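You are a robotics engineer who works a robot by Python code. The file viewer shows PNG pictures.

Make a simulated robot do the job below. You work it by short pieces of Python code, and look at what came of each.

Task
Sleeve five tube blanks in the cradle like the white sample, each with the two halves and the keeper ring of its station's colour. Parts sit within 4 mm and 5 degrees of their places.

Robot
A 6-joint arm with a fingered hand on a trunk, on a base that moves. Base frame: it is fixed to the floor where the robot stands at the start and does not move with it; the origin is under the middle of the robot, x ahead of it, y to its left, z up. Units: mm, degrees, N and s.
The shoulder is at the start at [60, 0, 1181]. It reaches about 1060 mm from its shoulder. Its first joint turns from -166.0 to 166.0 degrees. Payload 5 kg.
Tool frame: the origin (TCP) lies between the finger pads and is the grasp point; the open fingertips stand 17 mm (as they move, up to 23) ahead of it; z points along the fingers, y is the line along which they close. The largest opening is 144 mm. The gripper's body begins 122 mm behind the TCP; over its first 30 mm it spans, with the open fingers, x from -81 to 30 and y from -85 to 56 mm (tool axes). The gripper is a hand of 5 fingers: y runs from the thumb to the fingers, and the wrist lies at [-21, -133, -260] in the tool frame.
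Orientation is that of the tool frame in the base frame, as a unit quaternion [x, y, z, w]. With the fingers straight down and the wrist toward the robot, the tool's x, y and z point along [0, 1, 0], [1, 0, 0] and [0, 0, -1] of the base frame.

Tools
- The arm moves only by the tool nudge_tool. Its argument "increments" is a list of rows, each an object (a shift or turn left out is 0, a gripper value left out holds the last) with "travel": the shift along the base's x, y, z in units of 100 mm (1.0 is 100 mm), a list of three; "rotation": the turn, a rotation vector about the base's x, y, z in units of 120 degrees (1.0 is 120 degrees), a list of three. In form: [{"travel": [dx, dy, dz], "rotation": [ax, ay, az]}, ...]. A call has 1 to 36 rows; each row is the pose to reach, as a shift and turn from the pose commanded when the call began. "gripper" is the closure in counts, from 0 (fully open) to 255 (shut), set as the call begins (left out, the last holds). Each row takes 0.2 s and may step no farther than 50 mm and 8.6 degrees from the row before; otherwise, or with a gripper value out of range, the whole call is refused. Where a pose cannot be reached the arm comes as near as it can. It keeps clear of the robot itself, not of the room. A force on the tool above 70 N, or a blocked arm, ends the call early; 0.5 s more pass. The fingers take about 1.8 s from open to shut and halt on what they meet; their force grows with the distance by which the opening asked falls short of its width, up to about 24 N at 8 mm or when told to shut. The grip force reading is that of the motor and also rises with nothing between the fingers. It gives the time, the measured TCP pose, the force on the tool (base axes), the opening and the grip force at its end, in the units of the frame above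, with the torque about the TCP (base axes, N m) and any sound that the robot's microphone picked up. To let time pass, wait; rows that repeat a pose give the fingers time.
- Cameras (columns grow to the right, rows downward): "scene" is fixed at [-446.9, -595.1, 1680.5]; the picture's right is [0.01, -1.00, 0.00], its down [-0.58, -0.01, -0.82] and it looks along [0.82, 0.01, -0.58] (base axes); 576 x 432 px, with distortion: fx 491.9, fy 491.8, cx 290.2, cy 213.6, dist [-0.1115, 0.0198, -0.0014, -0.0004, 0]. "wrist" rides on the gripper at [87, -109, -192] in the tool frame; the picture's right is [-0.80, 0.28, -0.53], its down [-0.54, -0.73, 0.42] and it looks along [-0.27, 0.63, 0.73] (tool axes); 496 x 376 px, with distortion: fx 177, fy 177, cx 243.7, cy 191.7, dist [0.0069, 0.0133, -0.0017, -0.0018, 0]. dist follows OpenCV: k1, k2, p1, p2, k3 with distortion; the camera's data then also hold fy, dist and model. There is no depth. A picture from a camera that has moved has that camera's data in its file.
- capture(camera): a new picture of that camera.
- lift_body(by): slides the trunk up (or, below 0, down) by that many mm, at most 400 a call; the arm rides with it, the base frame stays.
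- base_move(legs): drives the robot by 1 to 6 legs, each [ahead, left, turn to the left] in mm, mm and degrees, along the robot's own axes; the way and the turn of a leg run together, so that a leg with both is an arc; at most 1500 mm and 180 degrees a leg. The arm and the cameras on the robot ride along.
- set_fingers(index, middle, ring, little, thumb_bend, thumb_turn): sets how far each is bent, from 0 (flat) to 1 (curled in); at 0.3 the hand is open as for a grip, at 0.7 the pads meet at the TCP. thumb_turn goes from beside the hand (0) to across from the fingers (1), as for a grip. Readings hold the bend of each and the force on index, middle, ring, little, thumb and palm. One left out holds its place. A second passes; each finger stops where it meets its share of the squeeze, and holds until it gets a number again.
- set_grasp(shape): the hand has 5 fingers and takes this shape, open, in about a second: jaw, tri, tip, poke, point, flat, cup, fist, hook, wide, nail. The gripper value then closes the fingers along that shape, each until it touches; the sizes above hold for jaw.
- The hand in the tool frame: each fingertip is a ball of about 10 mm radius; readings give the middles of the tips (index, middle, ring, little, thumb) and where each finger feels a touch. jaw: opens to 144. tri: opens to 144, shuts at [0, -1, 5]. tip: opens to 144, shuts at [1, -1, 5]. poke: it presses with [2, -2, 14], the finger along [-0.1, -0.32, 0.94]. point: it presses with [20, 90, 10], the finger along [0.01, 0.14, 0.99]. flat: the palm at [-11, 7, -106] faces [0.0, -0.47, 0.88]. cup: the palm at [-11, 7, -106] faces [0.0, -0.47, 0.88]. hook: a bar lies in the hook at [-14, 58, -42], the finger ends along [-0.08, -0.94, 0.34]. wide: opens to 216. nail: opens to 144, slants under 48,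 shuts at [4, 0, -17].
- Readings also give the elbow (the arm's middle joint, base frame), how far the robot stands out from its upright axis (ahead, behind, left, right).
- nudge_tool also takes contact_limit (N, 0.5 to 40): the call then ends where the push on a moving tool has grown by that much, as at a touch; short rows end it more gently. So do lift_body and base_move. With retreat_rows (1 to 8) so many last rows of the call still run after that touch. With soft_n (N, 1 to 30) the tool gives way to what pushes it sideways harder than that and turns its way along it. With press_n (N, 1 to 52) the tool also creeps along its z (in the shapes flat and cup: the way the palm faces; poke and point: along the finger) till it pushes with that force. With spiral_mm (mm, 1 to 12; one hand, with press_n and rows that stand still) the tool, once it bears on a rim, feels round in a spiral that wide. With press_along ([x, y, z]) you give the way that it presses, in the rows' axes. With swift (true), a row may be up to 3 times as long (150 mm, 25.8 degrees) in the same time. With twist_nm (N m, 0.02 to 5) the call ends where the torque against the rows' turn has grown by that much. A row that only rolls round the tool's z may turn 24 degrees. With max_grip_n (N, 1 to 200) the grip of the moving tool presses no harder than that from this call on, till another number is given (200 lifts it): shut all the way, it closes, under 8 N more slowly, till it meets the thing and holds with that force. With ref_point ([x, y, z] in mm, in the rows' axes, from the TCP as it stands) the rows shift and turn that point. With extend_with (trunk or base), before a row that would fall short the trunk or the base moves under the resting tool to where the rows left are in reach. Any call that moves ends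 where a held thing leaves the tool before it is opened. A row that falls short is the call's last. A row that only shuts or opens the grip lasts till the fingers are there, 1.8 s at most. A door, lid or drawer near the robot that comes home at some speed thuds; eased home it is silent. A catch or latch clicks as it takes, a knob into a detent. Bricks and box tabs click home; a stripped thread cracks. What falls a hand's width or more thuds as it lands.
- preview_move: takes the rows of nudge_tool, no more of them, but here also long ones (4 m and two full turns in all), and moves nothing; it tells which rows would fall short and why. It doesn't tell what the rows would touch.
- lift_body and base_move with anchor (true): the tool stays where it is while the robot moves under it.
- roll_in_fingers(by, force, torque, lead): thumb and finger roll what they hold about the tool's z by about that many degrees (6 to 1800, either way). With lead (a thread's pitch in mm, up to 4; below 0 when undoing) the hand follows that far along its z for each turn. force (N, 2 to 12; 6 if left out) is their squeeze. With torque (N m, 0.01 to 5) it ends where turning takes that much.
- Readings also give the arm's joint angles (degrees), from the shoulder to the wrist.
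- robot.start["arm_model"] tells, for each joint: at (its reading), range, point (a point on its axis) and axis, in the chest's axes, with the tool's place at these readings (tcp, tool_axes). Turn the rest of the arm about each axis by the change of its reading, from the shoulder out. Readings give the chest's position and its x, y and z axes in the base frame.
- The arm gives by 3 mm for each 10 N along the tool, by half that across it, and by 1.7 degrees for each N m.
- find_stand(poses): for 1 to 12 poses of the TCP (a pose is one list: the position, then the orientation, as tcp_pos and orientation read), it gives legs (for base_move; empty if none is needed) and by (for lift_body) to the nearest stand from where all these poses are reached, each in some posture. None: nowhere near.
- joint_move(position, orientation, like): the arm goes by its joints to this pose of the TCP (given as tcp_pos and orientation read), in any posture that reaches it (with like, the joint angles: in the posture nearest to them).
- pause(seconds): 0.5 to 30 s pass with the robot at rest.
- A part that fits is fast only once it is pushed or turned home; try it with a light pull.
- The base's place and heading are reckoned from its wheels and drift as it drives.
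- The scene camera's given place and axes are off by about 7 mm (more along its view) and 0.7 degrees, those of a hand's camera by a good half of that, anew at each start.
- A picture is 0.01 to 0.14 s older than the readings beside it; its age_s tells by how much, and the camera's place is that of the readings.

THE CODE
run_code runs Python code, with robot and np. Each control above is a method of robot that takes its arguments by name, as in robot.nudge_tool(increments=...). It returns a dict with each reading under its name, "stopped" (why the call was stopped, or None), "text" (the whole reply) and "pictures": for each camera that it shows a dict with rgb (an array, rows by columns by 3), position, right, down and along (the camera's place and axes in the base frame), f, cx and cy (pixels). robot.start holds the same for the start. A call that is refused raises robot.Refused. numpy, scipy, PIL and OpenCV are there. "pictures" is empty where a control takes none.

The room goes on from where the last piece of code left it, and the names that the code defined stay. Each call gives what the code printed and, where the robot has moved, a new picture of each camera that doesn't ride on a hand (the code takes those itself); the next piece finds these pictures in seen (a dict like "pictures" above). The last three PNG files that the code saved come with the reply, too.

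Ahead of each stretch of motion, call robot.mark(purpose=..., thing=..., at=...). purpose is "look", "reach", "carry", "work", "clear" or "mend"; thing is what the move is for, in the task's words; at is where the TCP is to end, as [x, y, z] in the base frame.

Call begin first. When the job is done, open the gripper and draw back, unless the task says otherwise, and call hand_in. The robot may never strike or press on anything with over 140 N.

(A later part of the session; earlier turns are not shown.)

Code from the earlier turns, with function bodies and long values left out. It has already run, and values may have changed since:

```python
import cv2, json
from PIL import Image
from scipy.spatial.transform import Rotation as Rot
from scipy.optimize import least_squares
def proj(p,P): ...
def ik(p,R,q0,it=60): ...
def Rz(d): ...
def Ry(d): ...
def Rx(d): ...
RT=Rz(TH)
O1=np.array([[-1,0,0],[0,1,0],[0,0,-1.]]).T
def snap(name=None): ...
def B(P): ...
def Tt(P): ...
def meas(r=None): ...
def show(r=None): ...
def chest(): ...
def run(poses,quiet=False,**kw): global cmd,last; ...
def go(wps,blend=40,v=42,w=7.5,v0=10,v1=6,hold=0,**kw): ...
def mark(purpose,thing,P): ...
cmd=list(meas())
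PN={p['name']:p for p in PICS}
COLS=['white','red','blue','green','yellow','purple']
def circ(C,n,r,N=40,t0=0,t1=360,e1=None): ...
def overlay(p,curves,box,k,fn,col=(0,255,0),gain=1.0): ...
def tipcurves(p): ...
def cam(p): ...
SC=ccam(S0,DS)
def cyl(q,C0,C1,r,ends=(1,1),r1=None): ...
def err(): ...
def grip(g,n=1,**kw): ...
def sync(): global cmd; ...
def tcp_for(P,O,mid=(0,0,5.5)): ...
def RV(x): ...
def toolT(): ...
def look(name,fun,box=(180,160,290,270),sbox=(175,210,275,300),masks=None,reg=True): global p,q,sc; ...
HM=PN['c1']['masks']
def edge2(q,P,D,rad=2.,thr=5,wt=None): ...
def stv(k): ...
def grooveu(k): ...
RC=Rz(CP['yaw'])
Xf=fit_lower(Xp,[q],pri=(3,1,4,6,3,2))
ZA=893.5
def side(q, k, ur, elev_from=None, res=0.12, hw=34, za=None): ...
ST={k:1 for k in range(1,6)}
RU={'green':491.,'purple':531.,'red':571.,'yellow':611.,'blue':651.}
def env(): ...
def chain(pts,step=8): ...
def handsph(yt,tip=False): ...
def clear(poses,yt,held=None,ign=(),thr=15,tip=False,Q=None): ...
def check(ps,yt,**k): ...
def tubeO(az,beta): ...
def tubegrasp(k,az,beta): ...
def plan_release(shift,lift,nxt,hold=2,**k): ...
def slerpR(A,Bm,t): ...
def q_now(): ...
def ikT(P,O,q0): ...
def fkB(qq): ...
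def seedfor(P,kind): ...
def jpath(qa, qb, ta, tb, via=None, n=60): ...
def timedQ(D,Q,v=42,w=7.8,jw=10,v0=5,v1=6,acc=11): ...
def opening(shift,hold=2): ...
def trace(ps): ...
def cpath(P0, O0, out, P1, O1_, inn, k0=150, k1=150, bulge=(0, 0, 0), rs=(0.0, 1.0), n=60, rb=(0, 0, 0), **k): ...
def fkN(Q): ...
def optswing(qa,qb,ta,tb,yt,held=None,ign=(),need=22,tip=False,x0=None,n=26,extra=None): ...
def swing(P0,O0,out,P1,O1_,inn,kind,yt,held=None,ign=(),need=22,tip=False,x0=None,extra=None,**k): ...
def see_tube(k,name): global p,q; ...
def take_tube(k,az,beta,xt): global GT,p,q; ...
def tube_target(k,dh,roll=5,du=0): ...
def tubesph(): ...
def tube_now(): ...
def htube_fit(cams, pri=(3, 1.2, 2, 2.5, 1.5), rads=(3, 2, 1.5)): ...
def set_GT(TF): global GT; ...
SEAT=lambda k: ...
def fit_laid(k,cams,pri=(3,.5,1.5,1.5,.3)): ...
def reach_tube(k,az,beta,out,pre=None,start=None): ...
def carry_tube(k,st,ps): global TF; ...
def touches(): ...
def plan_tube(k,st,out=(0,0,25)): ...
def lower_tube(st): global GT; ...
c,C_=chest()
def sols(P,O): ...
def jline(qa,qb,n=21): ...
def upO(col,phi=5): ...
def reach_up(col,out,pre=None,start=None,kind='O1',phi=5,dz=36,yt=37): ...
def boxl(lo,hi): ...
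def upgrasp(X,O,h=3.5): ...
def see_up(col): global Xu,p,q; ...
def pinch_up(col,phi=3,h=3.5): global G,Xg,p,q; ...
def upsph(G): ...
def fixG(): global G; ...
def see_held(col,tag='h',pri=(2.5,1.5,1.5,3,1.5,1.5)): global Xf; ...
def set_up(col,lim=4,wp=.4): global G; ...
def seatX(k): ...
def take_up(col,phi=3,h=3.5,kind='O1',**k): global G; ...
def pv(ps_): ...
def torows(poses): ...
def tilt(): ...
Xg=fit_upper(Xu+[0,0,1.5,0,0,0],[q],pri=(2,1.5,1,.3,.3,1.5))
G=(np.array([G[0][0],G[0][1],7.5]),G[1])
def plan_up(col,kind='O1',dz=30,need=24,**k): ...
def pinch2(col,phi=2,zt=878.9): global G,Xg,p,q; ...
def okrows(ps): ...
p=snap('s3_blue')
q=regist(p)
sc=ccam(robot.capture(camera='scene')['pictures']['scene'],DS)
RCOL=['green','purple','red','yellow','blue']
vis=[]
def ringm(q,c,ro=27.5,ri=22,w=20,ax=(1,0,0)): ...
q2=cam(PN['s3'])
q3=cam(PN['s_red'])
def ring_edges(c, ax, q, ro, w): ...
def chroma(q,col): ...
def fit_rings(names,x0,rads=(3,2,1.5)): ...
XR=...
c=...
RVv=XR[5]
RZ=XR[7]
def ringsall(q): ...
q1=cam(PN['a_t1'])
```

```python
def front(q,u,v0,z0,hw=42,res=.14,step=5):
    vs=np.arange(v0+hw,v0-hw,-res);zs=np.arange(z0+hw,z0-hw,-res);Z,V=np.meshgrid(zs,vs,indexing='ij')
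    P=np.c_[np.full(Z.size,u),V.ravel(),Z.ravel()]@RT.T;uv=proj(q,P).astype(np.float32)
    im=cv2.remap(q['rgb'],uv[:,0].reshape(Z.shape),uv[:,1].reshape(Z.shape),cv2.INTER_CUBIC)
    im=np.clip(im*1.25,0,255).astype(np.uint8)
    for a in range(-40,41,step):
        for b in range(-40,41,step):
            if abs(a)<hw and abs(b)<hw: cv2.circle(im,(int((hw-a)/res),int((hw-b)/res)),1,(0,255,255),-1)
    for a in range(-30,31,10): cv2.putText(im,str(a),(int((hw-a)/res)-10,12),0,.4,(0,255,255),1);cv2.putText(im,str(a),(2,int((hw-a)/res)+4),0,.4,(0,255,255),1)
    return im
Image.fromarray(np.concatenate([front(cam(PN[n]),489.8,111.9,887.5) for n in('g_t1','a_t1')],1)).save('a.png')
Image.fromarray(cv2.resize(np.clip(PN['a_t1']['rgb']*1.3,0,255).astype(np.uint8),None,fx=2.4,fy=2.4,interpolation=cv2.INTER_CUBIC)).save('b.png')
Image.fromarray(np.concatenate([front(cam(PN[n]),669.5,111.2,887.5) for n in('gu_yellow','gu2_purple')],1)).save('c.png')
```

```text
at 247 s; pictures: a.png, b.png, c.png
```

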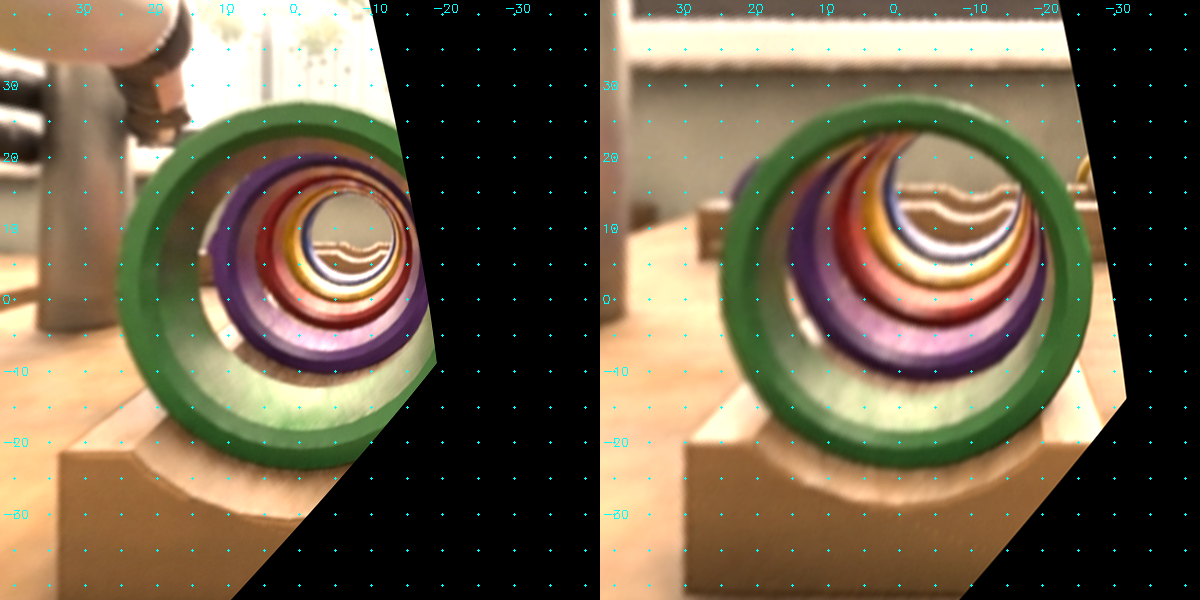

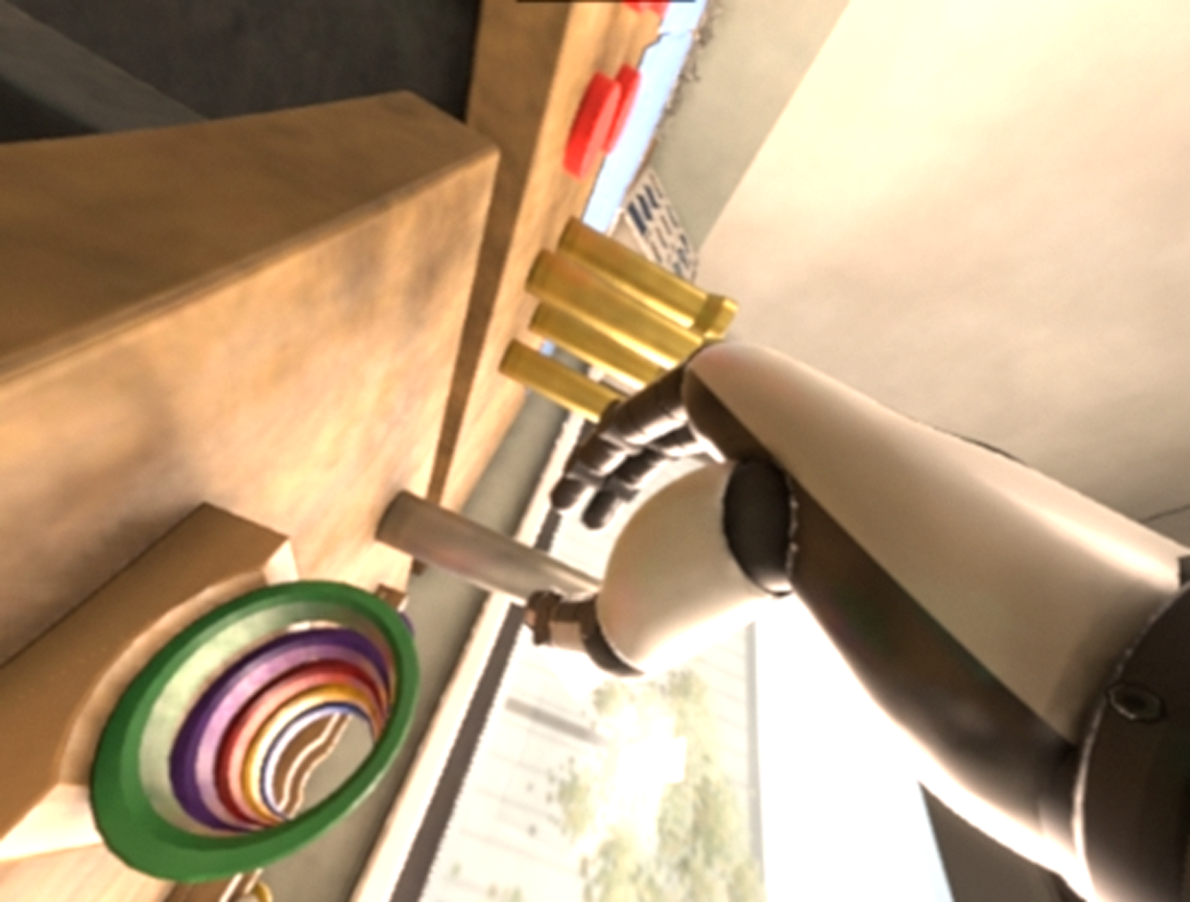

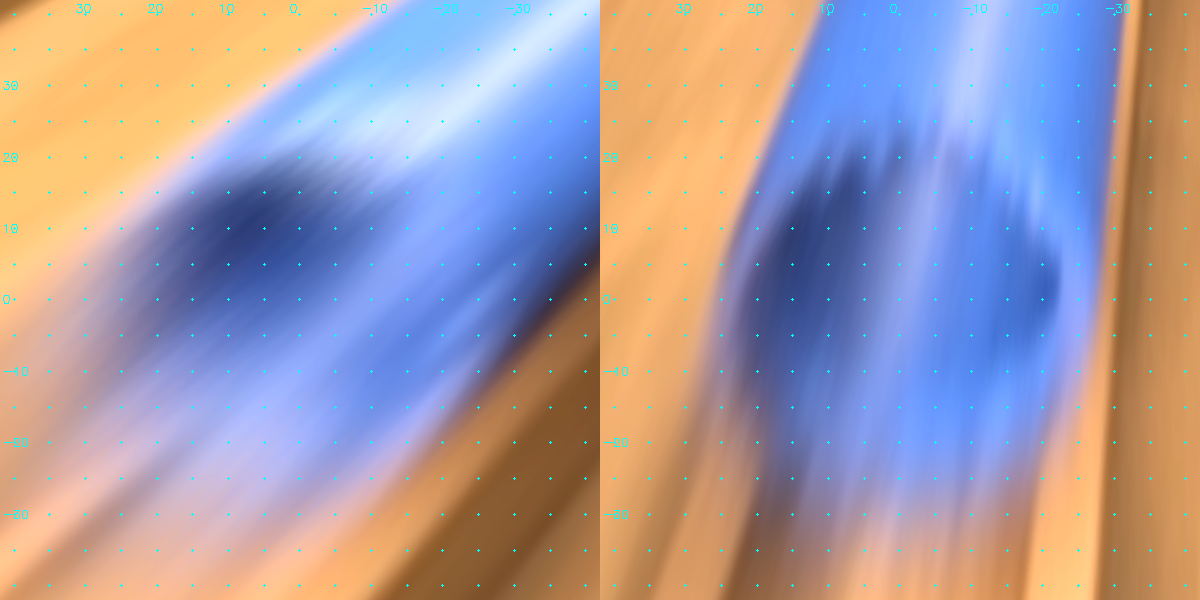

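```python
RO=26.4;RW=19.5
def ringO(beta,phi): return RC@Rx(phi)@Ry(beta)@O1
for beta in(0,6,10,14,18):
    out=[]
    for k in(1,2,3,4,5):
        for z in(902,960):
            P=np.array([461,stv(k),z],float);qq,ok=ik(C_.T@(B(P)-c),C_.T@RT@ringO(beta,9),seedfor(P,'O1'),200) if False else (None,None)
            c_,Cc=chest();qq,ok=ik(Cc.T@(B(P)-c_),Cc.T@RT@ringO(beta,9),seedfor(P,'O1'),200)
            out.append((int(round(qq[2])) if ok else 'X'))
    print(beta,out)
for k in(1,2,3,5):
    P=np.array([461,stv(k),902.]);print(k,ikT(P,ringO(14,9),seedfor(P,'O1')).round())
for col in RU:
    P=np.array([RU[col],RVv,896.]);print(col,ikT(P,ringO(14,2),seedfor(P,'O1')).round())
```

```text
0 ['X', 'X', 'X', 'X', 142, 142, 133, 134, 123, 123]
6 [147, 'X', 144, 145, 138, 139, 130, 130, 120, 120]
10 [144, 144, 141, 142, 136, 136, 127, 128, 117, 118]
14 [141, 142, 138, 139, 133, 134, 125, 126, 115, 116]
18 [138, 139, 135, 136, 130, 131, 123, 123, 113, 114]
1 [  27.   20.  141. -105.  -66.   59.]
2 [  41.   21.  138. -114.  -71.   58.]
3 [  53.   24.  133. -122.  -77.   58.]
5 [  70.   33.  115. -131.  -91.   61.]
green [ -9.  28. 123. -96. -49.  80.]
purple [  -7.   31.  116. -100.  -52.   84.]
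red [  -4.   35.  109. -103.  -55.   88.]
yellow [  -2.   39.  102. -106.  -58.   92.]
blue [  -1.   43.   94. -108.  -62.   96.]
at 247 s; pictures: none, as the robot has not moved
```

```python
ST[1]=3;BETA=12
RCEN=lambda col:np.array([RU[col],XR[5]+XR[6]*(RU[col]-580)/80,RZ])
def ringgrasp(C,O,up=.6): return tcp_for(np.array(C)+[0,0,up],O,(0.5,-1,8.0))
pre,P_,R_=opening([0,0,-1.8])
O=ringO(BETA,2);Pg=ringgrasp(RCEN('red'),O)
ps=pre+swing(P_,R_,[0,0,32],Pg+[0,0,48],O,[0,0,-6],'O1',34)
check(ps,34,thr=20);trace(ps);print(Pg)
mark('reach','red keeper ring',Pg);run(ps,gripper=170)
last=robot.set_grasp(shape='tip');show();print(last['fingertips'])
look('r_red',lambda q:ringsall(q)+tipcurves(q),box=(120,110,330,320),sbox=(150,195,250,295),masks=HM,reg=False)
```

```text
rows 13 ok True min [  -5.   11.  111. -107.  -61.   50.] max [  24.   28.  136. -101.  -56.   94.] maxstep [6. 4. 4. 2. 2. 8.]
   {('index', 'saddleF'): (15.1, 1), ('index', 'sleeve1'): (6.1, 1), ('index', 'tube1'): (9.7, 1), ('index', 'sleeve0'): (5.7, 1), ('index', 'tube0'): (9.5, 1), ('middle', 'sleeve1'): (6.0, 1), ('middle', 'tube1'): (9.6, 1), ('middle', 'sleeve0'): (0.8, 1), ('middle', 'tube0'): (4.7, 1), ('thumb', 'sleeve1'): (0.4, 0), ('thumb', 'tube1'): (3.8, 0), ('thumb', 'sleeve2'): (12.6, 1), ('thumb', 'tube2'): (16.3, 1), ('middle', 'saddleR'): (20.0, 1)}
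[[557, -116, 903], [557, -116, 902], [557, -116, 911], [557, -116, 930], [559, -108, 956], [565, -73, 969], [569, -31, 970], [573, 10, 967], [576, 47, 964], [579, 77, 962], [581, 100, 959], [582, 112, 951], [582, 112, 944]]
[581.57 112.26 895.84]
t 251.9 stop None tcpT [581.16 111.58 943.6 ] cmdT [581.57 112.26 943.84] rot err [ 0.15  0.29 -0.  ] F [ 0.21 -0.24 -0.2 ] M [ 0.   -0.05  0.03] w 46.6 g 0.1 ff [0.0, 0.1, 0.0, 0.0, 0.0, 0.0] q [  -4.6   28.4  110.6 -106.2  -56.    93.1] chest z 1181.0
    ["joints allow a turn about the tool's z of: [40.0, -190.0]"]
t 252.8 stop None tcpT [581.64 111.24 943.7 ] cmdT [581.57 112.26 943.84] rot err [ 0.15  0.29 -0.  ] F [-0.21 -0.53 -0.5 ] M [0.01 0.   0.01] w 137.0 g 0.1 ff [0.0, 0.0, 0.0, 0.0, 0.0, 0.0] q [  -4.5   28.4  110.6 -106.3  -56.1   93.1] chest z 1181.0
[[3.0, 80.8, 3.8], [-11.8, -5.2, -62.3], [-35.9, -9.7, -78.2], [-51.4, -12.0, -87.9], [0.7, -80.6, 3.0]]
Traceback (most recent call last):
  File "code143", line 11, in <module>
    look('r_red',lambda q:ringsall(q)+tipcurves(q),box=(120,110,330,320),sbox=(150,195,250,295),masks=HM,reg=False)
    ~~~~^^^^^^^^^^^^^^^^^^^^^^^^^^^^^^^^^^^^^^^^^^^^^^^^^^^^^^^^^^^^^^^^^^^^^^^^^^^^^^^^^^^^^^^^^^^^^^^^^^^^^^^^^^^
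  File "code37", line 12, in look
    if sbox: overlay(sc,fun(sc),sbox,int(1000/max(sbox[2]-sbox[0],sbox[3]-sbox[1])),'b.png',gain=1.3)
                        ~~~^^^^
  File "code143", line 11, in <lambda>
    look('r_red',lambda q:ringsall(q)+tipcurves(q),box=(120,110,330,320),sbox=(150,195,250,295),masks=HM,reg=False)
                                      ~~~~~~~~~^^^
  File "code14", line 57, in tipcurves
    R=Rot.from_quat(p['quat']).as_matrix();out=[]
                    ~^^^^^^^^
KeyError: 'quat'
at 254 s; pictures: scene, a.png
```

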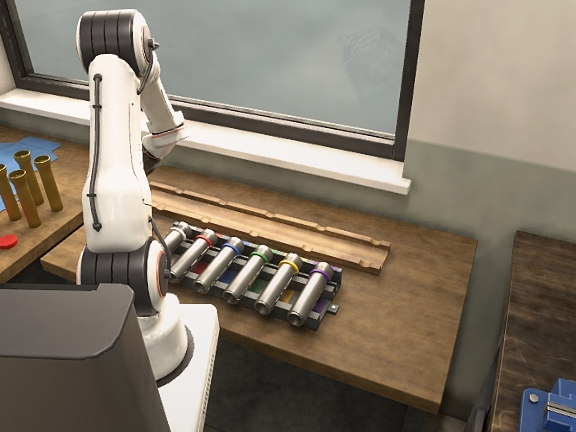

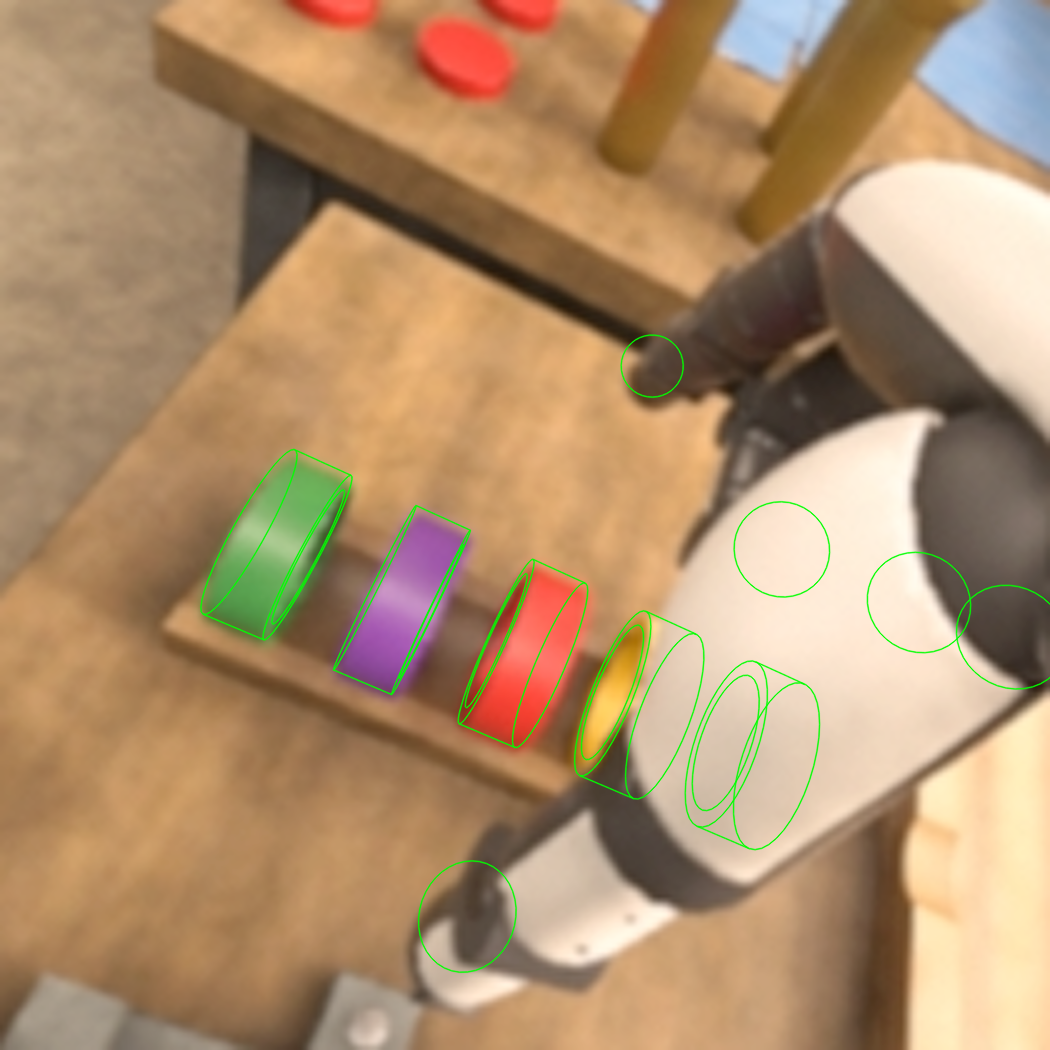

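```python
def rax(x): return RV([0,x[3],x[4]])@np.array([1.,0,0])
def fit_ring(x0,cams,pri=(3,2,.8,.3,2),rads=(3,2,1.5),zmin=872,hide=None):
    x=np.array(x0,float);x0=x.copy()
    for rad in rads:
        O=[]
        for q in cams:
            P,D=ring_edges(x[:3],rax(x),q,XR[8],XR[9]);e,nn,ok=edge2(q,P,D,rad if q['rgb'].shape[1]==496 else min(rad,1.5),thr=8);ok&=Tt(P.T).T[:,2]>zmin
            if hide: ok&=hide(q,P)
            O.append((q,e,nn,ok))
        so=least_squares(lambda y:np.concatenate([np.arcsinh(((proj(q,ring_edges(y[:3],rax(y),q,XR[8],XR[9])[0])-e)*nn).sum(1)[ok]/.5) for q,e,nn,ok in O]+[(y-x0)/np.array(pri)]),x);x=so.x
    print('ring',x,'sd',np.sqrt(np.diag(np.linalg.inv(so.jac.T@so.jac))),[int(o[3].sum()) for o in O],'med',np.median(np.abs(so.fun)).round(2));return x
def rm(q,x): return ringm(q,x[:3],XR[8],21.6,XR[9],rax(x))
def ringgrasp(C,O,up=.6): return tcp_for(np.array(C)+[0,0,up],O,(1.2,-1,8.0))
def pinch_ring(col,g=135):
    global p,q,Xg
    O=Rz(Xr[4]*.5)@ringO(BETA,2);e=err()[2];sync();Pg=ringgrasp(Xr[:3],O);Pg[2]+=.5*e
    go([(Pg,O)],v=14,gripper=g,contact_limit=4)
    print(last['fingertips'])
    if last['stopped']: return False
    grip(255,max_grip_n=5);print(last['fingertips']);t=touches();f=np.array(last['fingertips']);print('touch-tip',[np.round(np.array(t[i])-f[i],1) for i in(0,4) if t[i]])
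    p=snap('gr_'+col);PN['gr_'+col]=p;q=cam(p)
    Xg=fit_ring(Xr,[q],pri=(2,2,1,3,3));P_,R_=toolT();print('in hand',R_.T@(Xg[:3]-P_))
    overlay(q,rm(q,Xg)+tipcurves(q),(180,180,290,290),9,'a.png',gain=1.15);return True
Xr=fit_ring(np.r_[RCEN('red'),0,-.25],[q])
pinch_ring('red')
```

```text
ring [580.92 109.6  887.38   0.05   1.11] sd [0.41 0.59 0.78 0.3  1.28] [12] med 0.37
t 257.8 stop None tcpT [584.8  109.44 896.4 ] cmdT [583.75 110.36 895.51] rot err [-0.31 -0.06 -0.04] F [-0.12 -0.49 -0.4 ] M [0. 0. 0.] w 66.6 g 0.0 ff [0.1, 0.0, 0.1, 0.0, 0.0, 0.0] q [  -4.6   34.2  109.7 -103.9  -53.    86.3] chest z 1181.0
    ["joints allow a turn about the tool's z of: [50.0, -180.0]"]
[[-0.4, 44.0, 5.3], [-11.9, -6.1, -66.7], [-35.4, -9.6, -78.6], [-52.1, -12.6, -88.5], [0.2, -45.4, 4.5]]
t 259.3 stop None tcpT [584.7  109.94 896.7 ] cmdT [583.75 110.36 895.51] rot err [-0.18 -0.15 -0.05] F [-0.11  1.26 -0.5 ] M [-0.01 -0.03 -0.02] w 48.8 g 4.6 ff [5.1, 0.0, 0.0, 0.0, 3.8, 0.0] q [  -4.6   34.1  109.7 -103.9  -52.9   86.2] chest z 1181.0
    ['mean force: [0.24, 0.52, 0.24]', 'touch: [[-0.3, 29.6, 6.0], -, -, -, [0.0, -23.4, 5.0]]', "joints allow a turn about the tool's z of: [50.0, -180.0]"]
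[[-0.1, 36.9, 5.5], [-12.0, -6.4, -71.5], [-35.5, -9.8, -84.2], [-50.8, -11.2, -93.0], [-0.3, -32.4, 3.6]]
touch-tip [array([-0.2, -7.3,  0.5]), array([0.3, 9. , 1.4])]
ring [581.07 110.92 887.53   0.27   1.46] sd [0.47 0.78 0.98 2.19 1.6 ] [5] med 0.13
in hand [1.66 0.71 9.75]
at 259 s; pictures: scene, a.png
```

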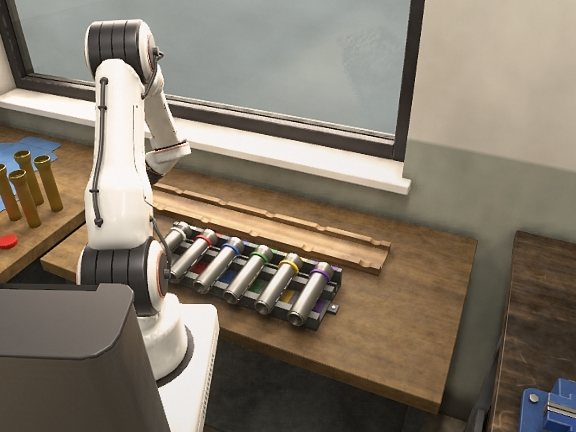

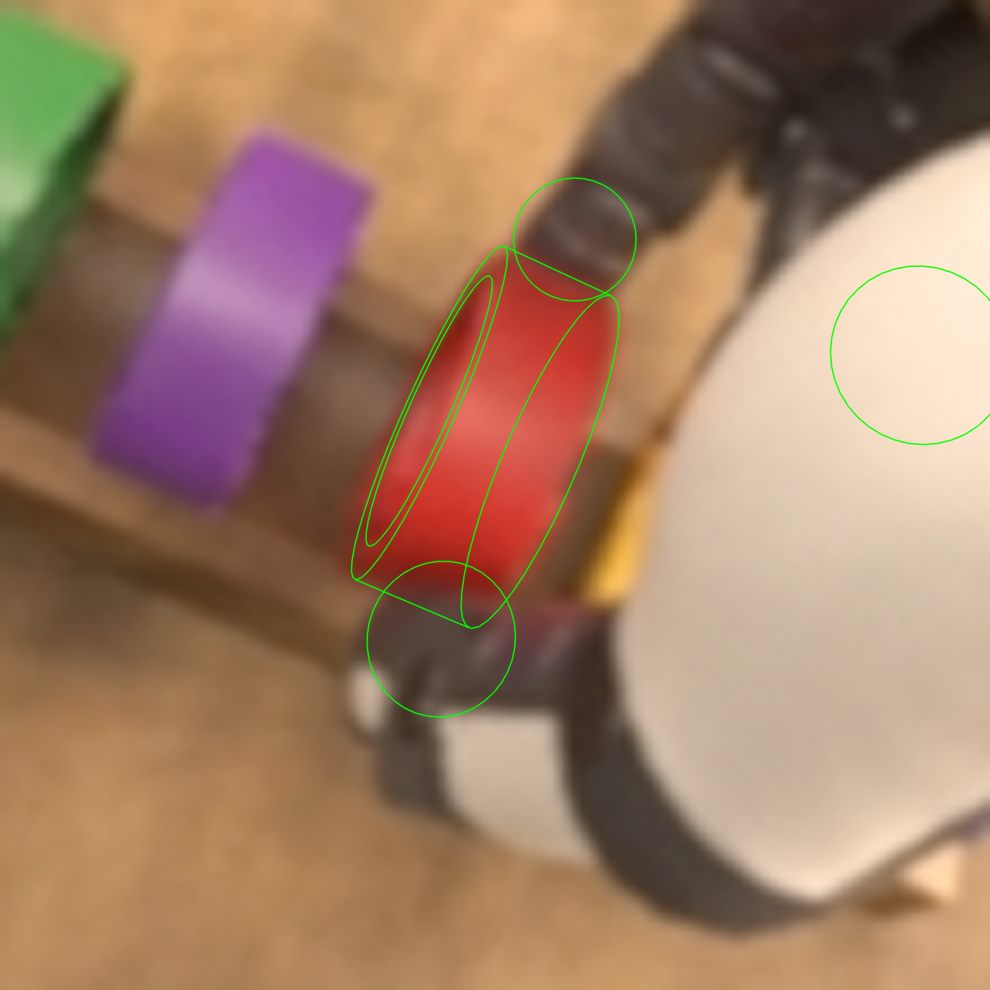

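```python
_hs=handsph
def handsph(yt,tip=False):
    S=_hs(yt,tip)
    if tip:
        f=np.clip((82-yt)/50,0,1)
        S['index']=np.array(chain([(0,yt-1,7,9),(3,yt+4+13*f,-11,10),(10,yt+3+25*f,-42,11),(22,48,-92,13)]))
    return S
def ringsph(G):
    t=np.radians(np.arange(0,360,22.5));L=np.concatenate([np.c_[np.full(16,a),24*np.cos(t),24*np.sin(t)] for a in(-7,7)])
    return np.c_[L@G[1].T+G[0],np.full(32,2.8)]
def ringG(X):
    P_,R_=toolT();return R_.T@(X[:3]-P_),R_.T@RV([0,X[3],X[4]])
def ring_tool(k,u,dv=0,dz=.3,phi=9):
    # tool pose that puts the held ring's centre on the sleeve's axis at u, its axis along the sleeve
    ax=RC@np.array([1.,0,0]);O=ringO(BETA,phi);a=O@G[1][:,0];v=np.cross(a,ax)
    O=Rot.from_rotvec(v/max(np.linalg.norm(v),1e-9)*np.arcsin(np.linalg.norm(v))).as_matrix()@O
    Cc=np.array([u+grooveu(k)-619.8,stv(k)+.15+dv,ZA+dz]);return Cc-O@G[0],O
def plan_ring(col,phi=9):
    k=COLS.index(col);RU.pop(col,None);sync();P_,R_=toolT();Pt,Ot=ring_tool(k,467,phi=phi)
    ps=[(B(P_+[0,0,2]),cmd[1].copy())]+swing(P_+[0,0,2],R_,[0,0,22],Pt,Ot,[5,0,-3],'O1',35,held=ringsph(G),need=22,tip=True,w=7)
    ok,Q=check(ps,35,held=ringsph(G),thr=20,tip=True);trace(ps);assert ok
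    print('home',clear([(lambda a:(B(a[0]),RT@a[1]))(ring_tool(k,u,phi=phi)) for u in(480,495)],35,thr=12,tip=True));return ps
G=ringG(np.r_[Xg[:3],0,.6]);G=(np.array([1.66,1.5,9.5]),G[1]);print(G)
ps=plan_ring('red');print(okrows(ps))
```

```text
(array([1.66, 1.5 , 9.5 ]), array([[-0.98, -0.  ,  0.21],
       [ 0.  ,  1.  ,  0.03],
       [-0.21,  0.03, -0.98]]))
rows 16 ok True min [  -4.    9.  110. -110.  -72.   57.] max [ 30.  34. 144. -95. -53.  89.] maxstep [5. 4. 5. 7. 3. 9.]
   {('index', 'ringrack'): (16.9, 0), ('index', 'Ryellow'): (17.5, 0), ('middle', 'Ryellow'): (13.8, 0), ('curled', 'Ryellow'): (14.0, 0), ('curled', 'Rblue'): (18.7, 0), ('thumb', 'ringrack'): (14.3, 0), ('thumb', 'Ryellow'): (16.5, 0), ('held', 'table'): (14.6, 0), ('held', 'ringrack'): (-4.0, 0), ('held', 'Ryellow'): (17.8, 0), ('held', 'Rpurple'): (18.9, 4), ('held', 'sleeve1'): (4.0, 15), ('held', 'tube1'): (5.6, 15), ('index', 'sleeve1'): (6.9, 15), ('index', 'tube1'): (9.4, 15), ('index', 'ring0'): (12.0, 15), ('thumb', 'sleeve1'): (9.5, 15), ('thumb', 'tube1'): (12.2, 15), ('thumb', 'sleeve2'): (6.5, 15), ('thumb', 'tube2'): (9.9, 15), ('index', 'sleeve0'): (14.9, 15), ('index', 'tube0'): (18.3, 15), ('middle', 'sleeve1'): (17.9, 15), ('curled', 'sleeve1'): (17.9, 15)}
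[[585, 110, 899], [585, 110, 907], [584, 112, 925], [583, 110, 930], [581, 73, 943], [572, 35, 955], [558, -3, 966], [539, -39, 973], [516, -73, 976], [489, -104, 975], [459, -129, 963], [449, -132, 945], [450, -129, 930], [455, -124, 917], [464, -121, 906], [470, -121, 902]]
home {('index', 'sleeve1'): (2.7, 1), ('index', 'tube1'): (6.3, 1), ('index', 'ring0'): (6.5, 1), ('thumb', 'sleeve1'): (5.9, 0), ('thumb', 'tube1'): (9.3, 0), ('thumb', 'sleeve2'): (5.3, 1), ('thumb', 'tube2'): (9.0, 0), ('index', 'saddleF'): (5.8, 1), ('thumb', 'saddleF'): (-2.0, 1)}
every row is in reach 16
True
at 259 s; pictures: scene
```

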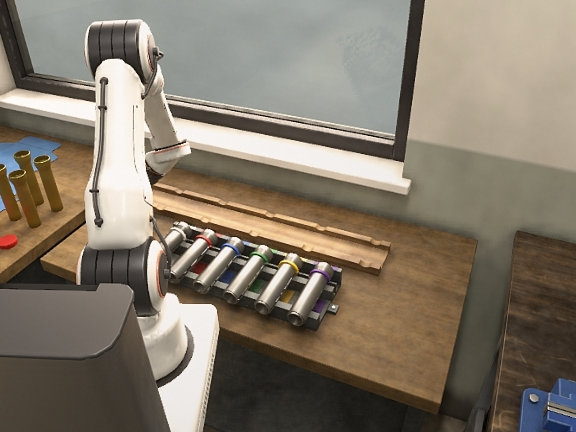

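```python
def plan_ring(col,phi=9,out=(-2,-7,24),inn=(6,0,-6),need=22):
    k=COLS.index(col);RU.pop(col,None);sync();P_,R_=toolT();Pt,Ot=ring_tool(k,467,phi=phi)
    ps=[(B(P_+[0,0,2]),cmd[1].copy())]+swing(P_+[0,0,2],R_,out,Pt,Ot,inn,'O1',35,held=ringsph(G),need=need,tip=True,w=7)
    ok,Q=check(ps,35,held=ringsph(G),thr=16,tip=True);trace(ps);assert ok;return ps
def ring_now():
    P_,R_=toolT();a=R_@G[1][:,0];return np.r_[P_+R_@G[0],-np.degrees(np.arcsin(a[2])),np.degrees(np.arctan2(a[1],a[0]))]
def sleevem(q,k):
    A=lambda u:B([u+grooveu(k)-619.8,stv(k)+.15,ZA]);return cyl(q,A(482.5),A(560),21,(1,0))+cyl(q,A(479.2),A(482.5),17.3,(1,0))
def hide_hand(q,P):
    # points that thumb or index cover
    P_,R_=meas();ok=np.ones(len(P),bool);f=np.array(last['fingertips'])
    S=np.r_[chain([(*f[4],11),(0,f[4,1]-9,-24,13),(2,f[4,1]-13,-58,17),(5,-40,-100,29)]),chain([(*f[0],10),(3,f[0,1]+17,-11,11),(10,f[0,1]+28,-42,12)])]
    for s_ in S:
        c=P_+R_@s_[:3];d=P-q['position'];L=np.linalg.norm(d,axis=1);d=d/L[:,None];t=(c-q['position'])@d.T
        ok&=~((np.linalg.norm(q['position']+d*t[:,None]-c,axis=1)<s_[3]))
    return ok
def see_ring(col,tag,pri=(2,1.5,1.2,3,2),use_sc=True):
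    global Xf
    k=COLS.index(col);cx,cy=proj(SC,B([480,stv(k),895]))[0].round().astype(int)
    look(tag+'_'+col,lambda q:[],sbox=None,masks=HM)
    x0=ring_now();print('by hand',x0)
    Xf=fit_ring(x0,[q,sc] if use_sc else [q],pri=pri,zmin=0,hide=hide_hand);print('axis',stv(k)+.15,ZA)
    overlay(q,rm(q,Xf)+sleevem(q,k),(180,180,290,290),9,'a.png',gain=1.25);overlay(sc,rm(sc,Xf)+sleevem(sc,k),(cx-30,cy-30,cx+30,cy+30),15,'b.png',gain=1.4)
ps=plan_ring('red')
if okrows(ps):
    mark('carry','red keeper ring',ring_tool(1,495)[0]);run(ps,max_grip_n=12)
    if not last['stopped']: print(last['fingertips']);see_ring('red','e',use_sc=False)
```

```text
rows 15 ok True min [  -4.    9.  110. -110.  -72.   57.] max [ 28.  34. 144. -99. -53.  89.] maxstep [5. 4. 5. 3. 4. 9.]
   {('middle', 'Ryellow'): (13.8, 0), ('curled', 'Ryellow'): (14.0, 0), ('thumb', 'ringrack'): (14.3, 0), ('held', 'table'): (14.6, 0), ('held', 'ringrack'): (-4.0, 0), ('index', 'sleeve1'): (6.9, 14), ('index', 'tube1'): (9.4, 14), ('thumb', 'sleeve1'): (9.5, 14), ('thumb', 'tube1'): (12.2, 14), ('thumb', 'sleeve2'): (6.5, 14), ('thumb', 'tube2'): (9.9, 14), ('held', 'sleeve1'): (4.0, 14), ('held', 'tube1'): (5.6, 14), ('index', 'sleeve0'): (14.9, 14), ('index', 'ring0'): (12.0, 14)}
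[[585, 110, 899], [584, 108, 906], [583, 102, 924], [583, 79, 939], [576, 44, 953], [559, 10, 965], [535, -22, 974], [508, -51, 977], [480, -80, 975], [454, -107, 962], [446, -117, 945], [449, -120, 931], [456, -121, 918], [465, -121, 908], [470, -121, 902]]
every row is in reach 15
t 263.3 stop None tcpT [ 470.66 -120.78  901.1 ] cmdT [ 470.38 -121.18  902.41] rot err [-0.12 -0.17  0.27] F [-1.   -0.21 -1.3 ] M [-0.04  0.02  0.01] w 48.8 g 11.7 ff [10.3, 0.0, 0.0, 0.0, 10.4, 0.0] q [  27.4   19.5  140.6 -103.8  -65.    56.9] chest z 1181.3
    ['touch: [[0.1, 29.3, 6.0], -, -, -, [0.7, -25.5, 5.0]]', "joints allow a turn about the tool's z of: [10.0, -150.0]"]
[[-0.3, 36.4, 5.7], [-12.0, -3.2, -84.5], [-36.0, -5.9, -93.3], [-53.5, -6.9, -100.0], [1.3, -32.8, 3.8]]
regist e_red 54 [-0.05  0.1   0.01  0.66  1.05  0.6 ] shiftT [ 1.12 -0.09 -0.78]
by hand [ 467.11 -117.91  892.47   -0.17    0.15]
ring [ 466.81 -118.16  892.38   -2.55    1.07] sd [0.34 1.35 1.17 1.03 0.94] [9] med 0.32
axis -118.28029907659742 893.5
at 263 s; pictures: scene, a.png, b.png
```

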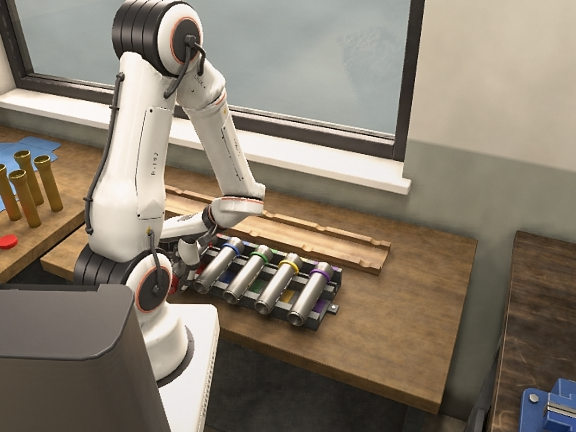

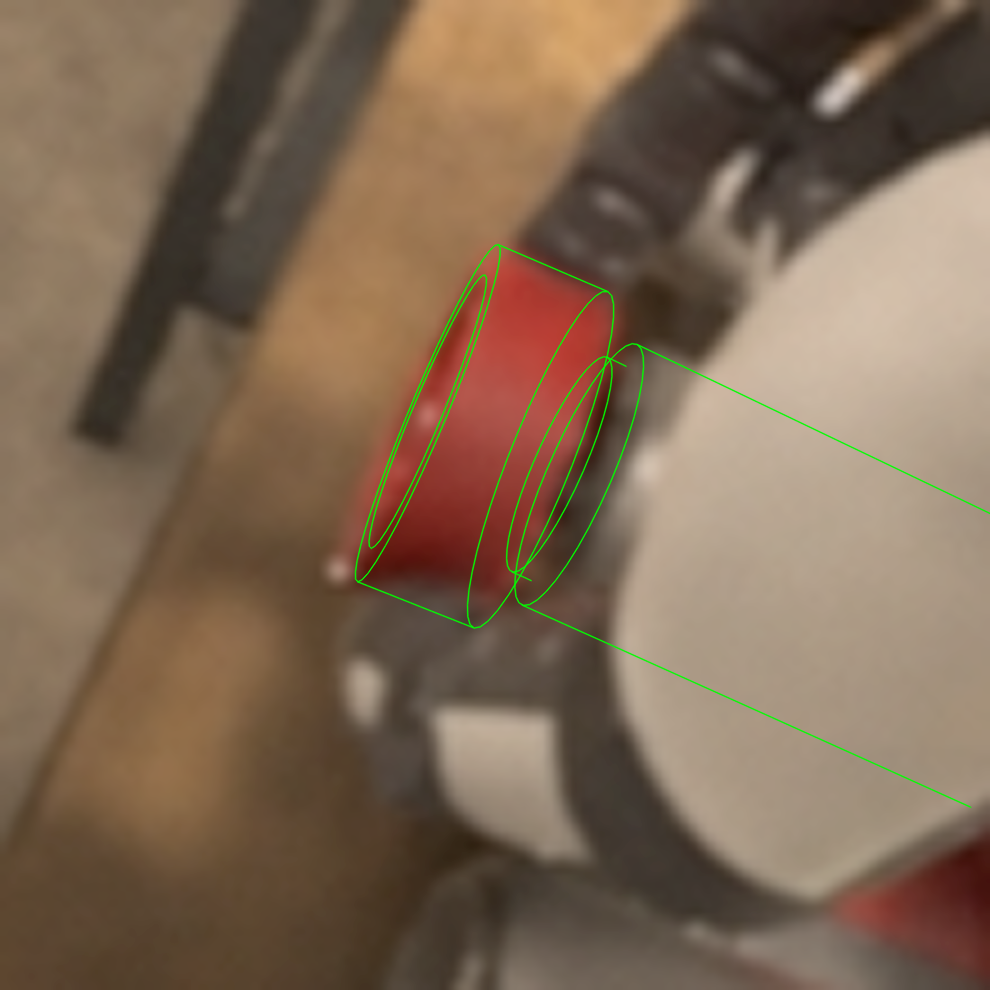

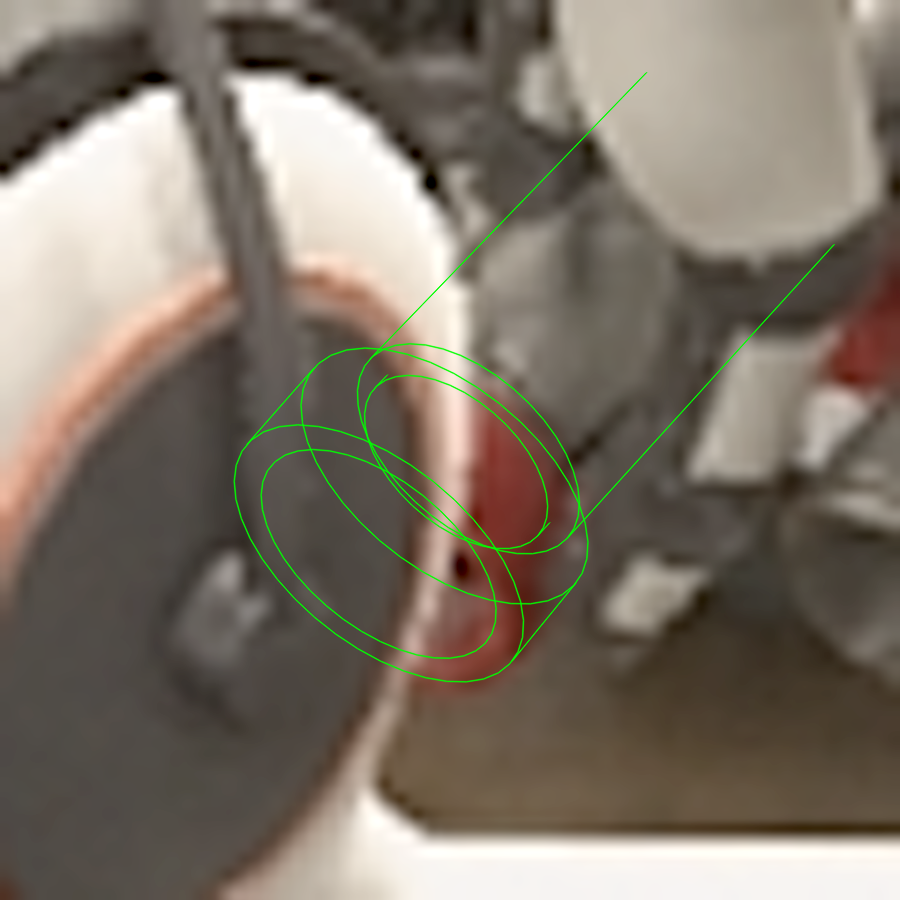

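```python
def ringside(ks,ur=(448,512),fn='a.png',res=.12,gain=1.5):
    Image.fromarray((np.clip(np.concatenate([side(q,k,ur,res=res,hw=36) for k in ks],1)*gain,0,255)).astype(np.uint8)).save(fn)
ringside((1,2));print(Tt(q['position']))
```

```text
[ 426.19 -259.63 1089.41]
at 263 s; pictures: a.png
```

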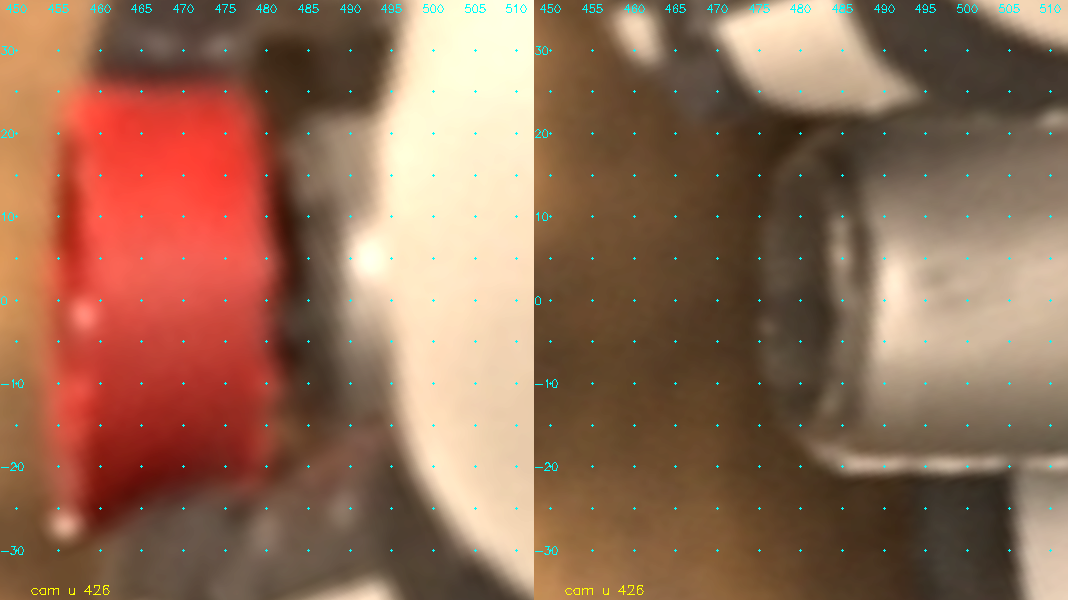

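```python
def push_ring(col,u0,dv,dz,uend=497,lim=4,pitch=0,yaw=0):
    sync();P_,R_=toolT();ax=RC@np.array([1.,0,0]);k=COLS.index(col)
    Rn=RV([0,pitch,yaw])@R_;P1=P_+R_@G[0]-Rn@G[0]+[0,dv,dz]
    us=[469.5,471.5,473.5,475.5,478,482,486.5,490.5,493.5,495.5,uend];us=[u+grooveu(k)-619.8 for u in us];us=[u for u in us if u>u0+1]
    ps=[(B(P1+ax*(u-u0)),RT@Rn) for u in us]
    run(ps,contact_limit=lim);print('went',toolT()[0]-P_,'F_T',Tt(np.array(last['force'])) if 'force' in last else '')
print([k for k in last.keys()])
push_ring('red',466.8,.4,2.0,pitch=1)
see_ring('red','p',use_sc=False);ringside((1,0),(465,529),'b.png',gain=1.3)
```

```text
['stopped', 'text', 'time_s', 'tcp_pos', 'orientation', 'force', 'torque', 'width', 'gripper_force', 'shape', 'bend', 'finger forces', 'fingertips', 'touch', 'joint angles', 'elbow', "joints allow a turn about the tool's z of", 'trunk travel left (down, up)', 'robot x, y, heading', 'stands out', 'chest position', 'chest axes', 'pictures']
t 265.9 stop None tcpT [ 498.86 -120.29  904.4 ] cmdT [ 500.82 -120.45  903.04] rot err [ 0.32  0.26 -0.1 ] F [-2.77 -0.65 -0.1 ] M [-0.01  0.01 -0.07] w 48.4 g 11.9 ff [10.3, 0.1, 0.0, 0.1, 12.9, 0.1] q [  27.2   22.5  135.  -104.7  -67.6   61.6] chest z 1181.3
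    ['touch: [[-0.1, 28.9, 5.9], -, -, -, [-0.1, -27.0, 6.3]]', "joints allow a turn about the tool's z of: [30.0, -150.0]"]
went [28.2  0.5  3.3] F_T [-2.77 -0.65 -0.1 ]
regist p_red 55 [ 0.03 -0.02  0.06 -0.5  -0.26  0.66] shiftT [-0.48  0.55 -0.46]
by hand [ 495.13 -117.36  895.87    1.1     0.06]
ring [ 493.64 -116.66  895.98   -1.19    0.95] sd [0.35 1.35 1.18 1.03 1.16] [9] med 0.51
axis -118.28029907659742 893.5
at 266 s; pictures: scene, a.png, b.png
```

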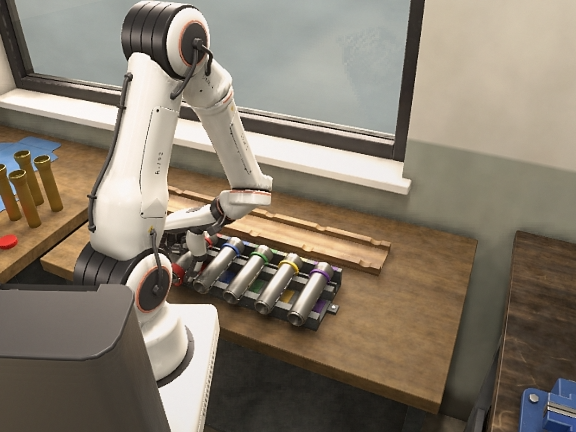

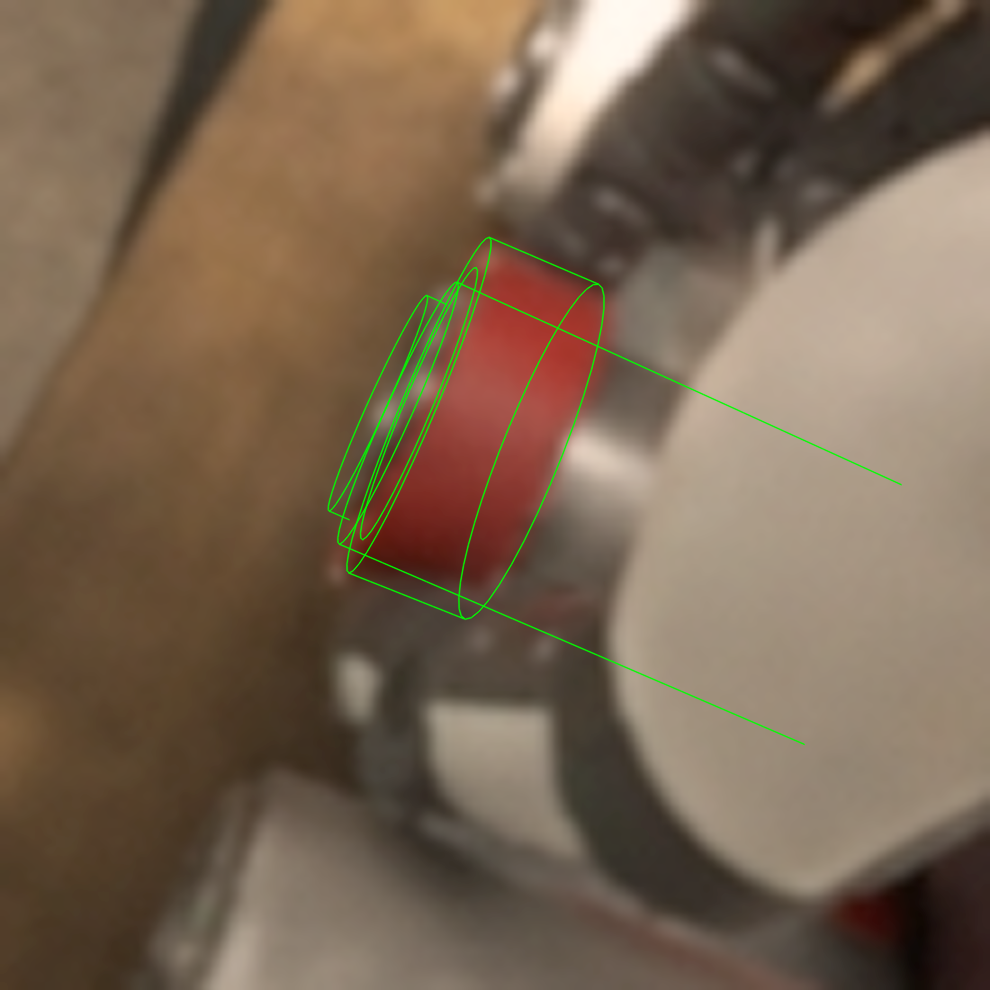

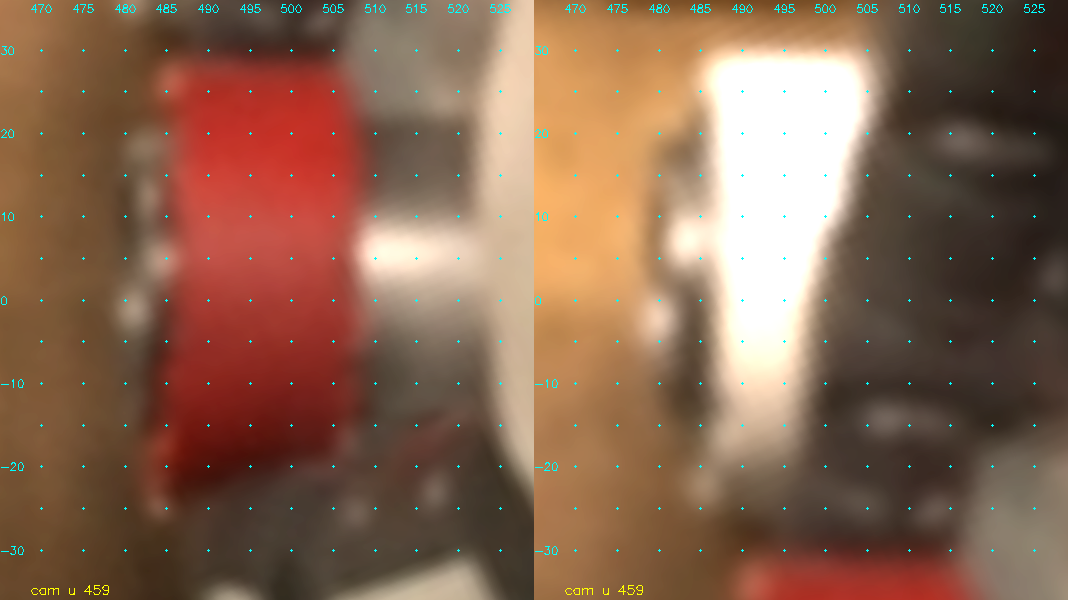

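```python
def ringgrasp(C,O,up=.3): return tcp_for(np.array(C)+[-1.5,0,up],O,(0,-1,7.6))
def reach_ring(col,pre,start,out=(-2,-3,32),dz=42):
    O=ringO(BETA,2);Pg=ringgrasp(RCEN(col),O);P_,R_=start
    ps=pre+swing(P_,R_,out,Pg+[0,0,dz],O,[0,0,-6],'O1',39,tip=True)
    check(ps,39,thr=14,tip=True);trace(ps);return ps,Pg
def open_shift():
    f=np.array(last['fingertips']);yc=(f[0,1]+f[4,1])/2+.7;P_,R_=toolT();return R_[:,1]*yc+[-1.2,0,0]
def next_ring(col):
    global Xr
    pre,P_,R_=opening(open_shift());ps,Pg=reach_ring(col,pre,(P_,R_))
    assert okrows(ps)
    mark('reach',col+' keeper ring',Pg);run(ps,gripper=155)
    look('r_'+col,lambda q:[],sbox=None,masks=HM,reg=False)
    Xr=fit_ring(np.r_[RCEN(col),0,-.25],[q],hide=hide_hand)
    overlay(q,rm(q,Xr)+tipcurves(q),(160,160,300,300),7,'a.png',gain=1.15)
    Image.fromarray(cv2.resize(np.clip(sc['rgb'][215:340,150:350]*1.3,0,255).astype(np.uint8),None,fx=6,fy=6,interpolation=cv2.INTER_CUBIC)).save('b.png')
ST[1]=4
next_ring('blue')
```

```text
rows 15 ok True min [  -1.   14.   96. -110.  -73.   61.] max [  28.   38.  136. -105.  -62.  100.] maxstep [5. 4. 6. 1. 2. 7.]
   {('index', 'saddleF'): (8.5, 0), ('index', 'sleeve1'): (9.1, 0), ('index', 'tube1'): (12.8, 0), ('index', 'ring1'): (2.7, 0), ('index', 'sleeve0'): (9.5, 1), ('index', 'ring0'): (3.2, 1), ('thumb', 'saddleF'): (-1.5, 0), ('thumb', 'sleeve1'): (6.5, 1), ('thumb', 'tube1'): (10.0, 1), ('thumb', 'ring1'): (-0.1, 1), ('thumb', 'sleeve2'): (4.7, 0), ('thumb', 'tube2'): (8.4, 0), ('index', 'tube0'): (13.3, 1)}
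[[498, -119, 905], [498, -118, 905], [497, -119, 912], [496, -120, 930], [500, -118, 955], [524, -95, 968], [548, -64, 971], [569, -31, 969], [589, 2, 966], [611, 35, 962], [629, 63, 959], [644, 85, 955], [654, 102, 951], [660, 112, 944], [660, 112, 937]]
every row is in reach 15
t 269.5 stop None tcpT [662.28 111.56 936.8 ] cmdT [660.04 111.92 937.25] rot err [-0.25 -0.03  0.04] F [ 0.63 -0.71 -0.1 ] M [-0.    0.01 -0.04] w 54.7 g 0.0 ff [0.0, 0.0, 0.1, 0.0, 0.1, 0.0] q [  -1.1   37.9   95.3 -110.2  -62.    99.5] chest z 1181.9
    ["joints allow a turn about the tool's z of: [50.0, -110.0]"]
ring [660.91 110.24 887.44   0.04   1.37] sd [0.41 0.59 0.78 0.29 1.2 ] [14] med 0.23
at 269 s; pictures: scene, a.png, b.png
```

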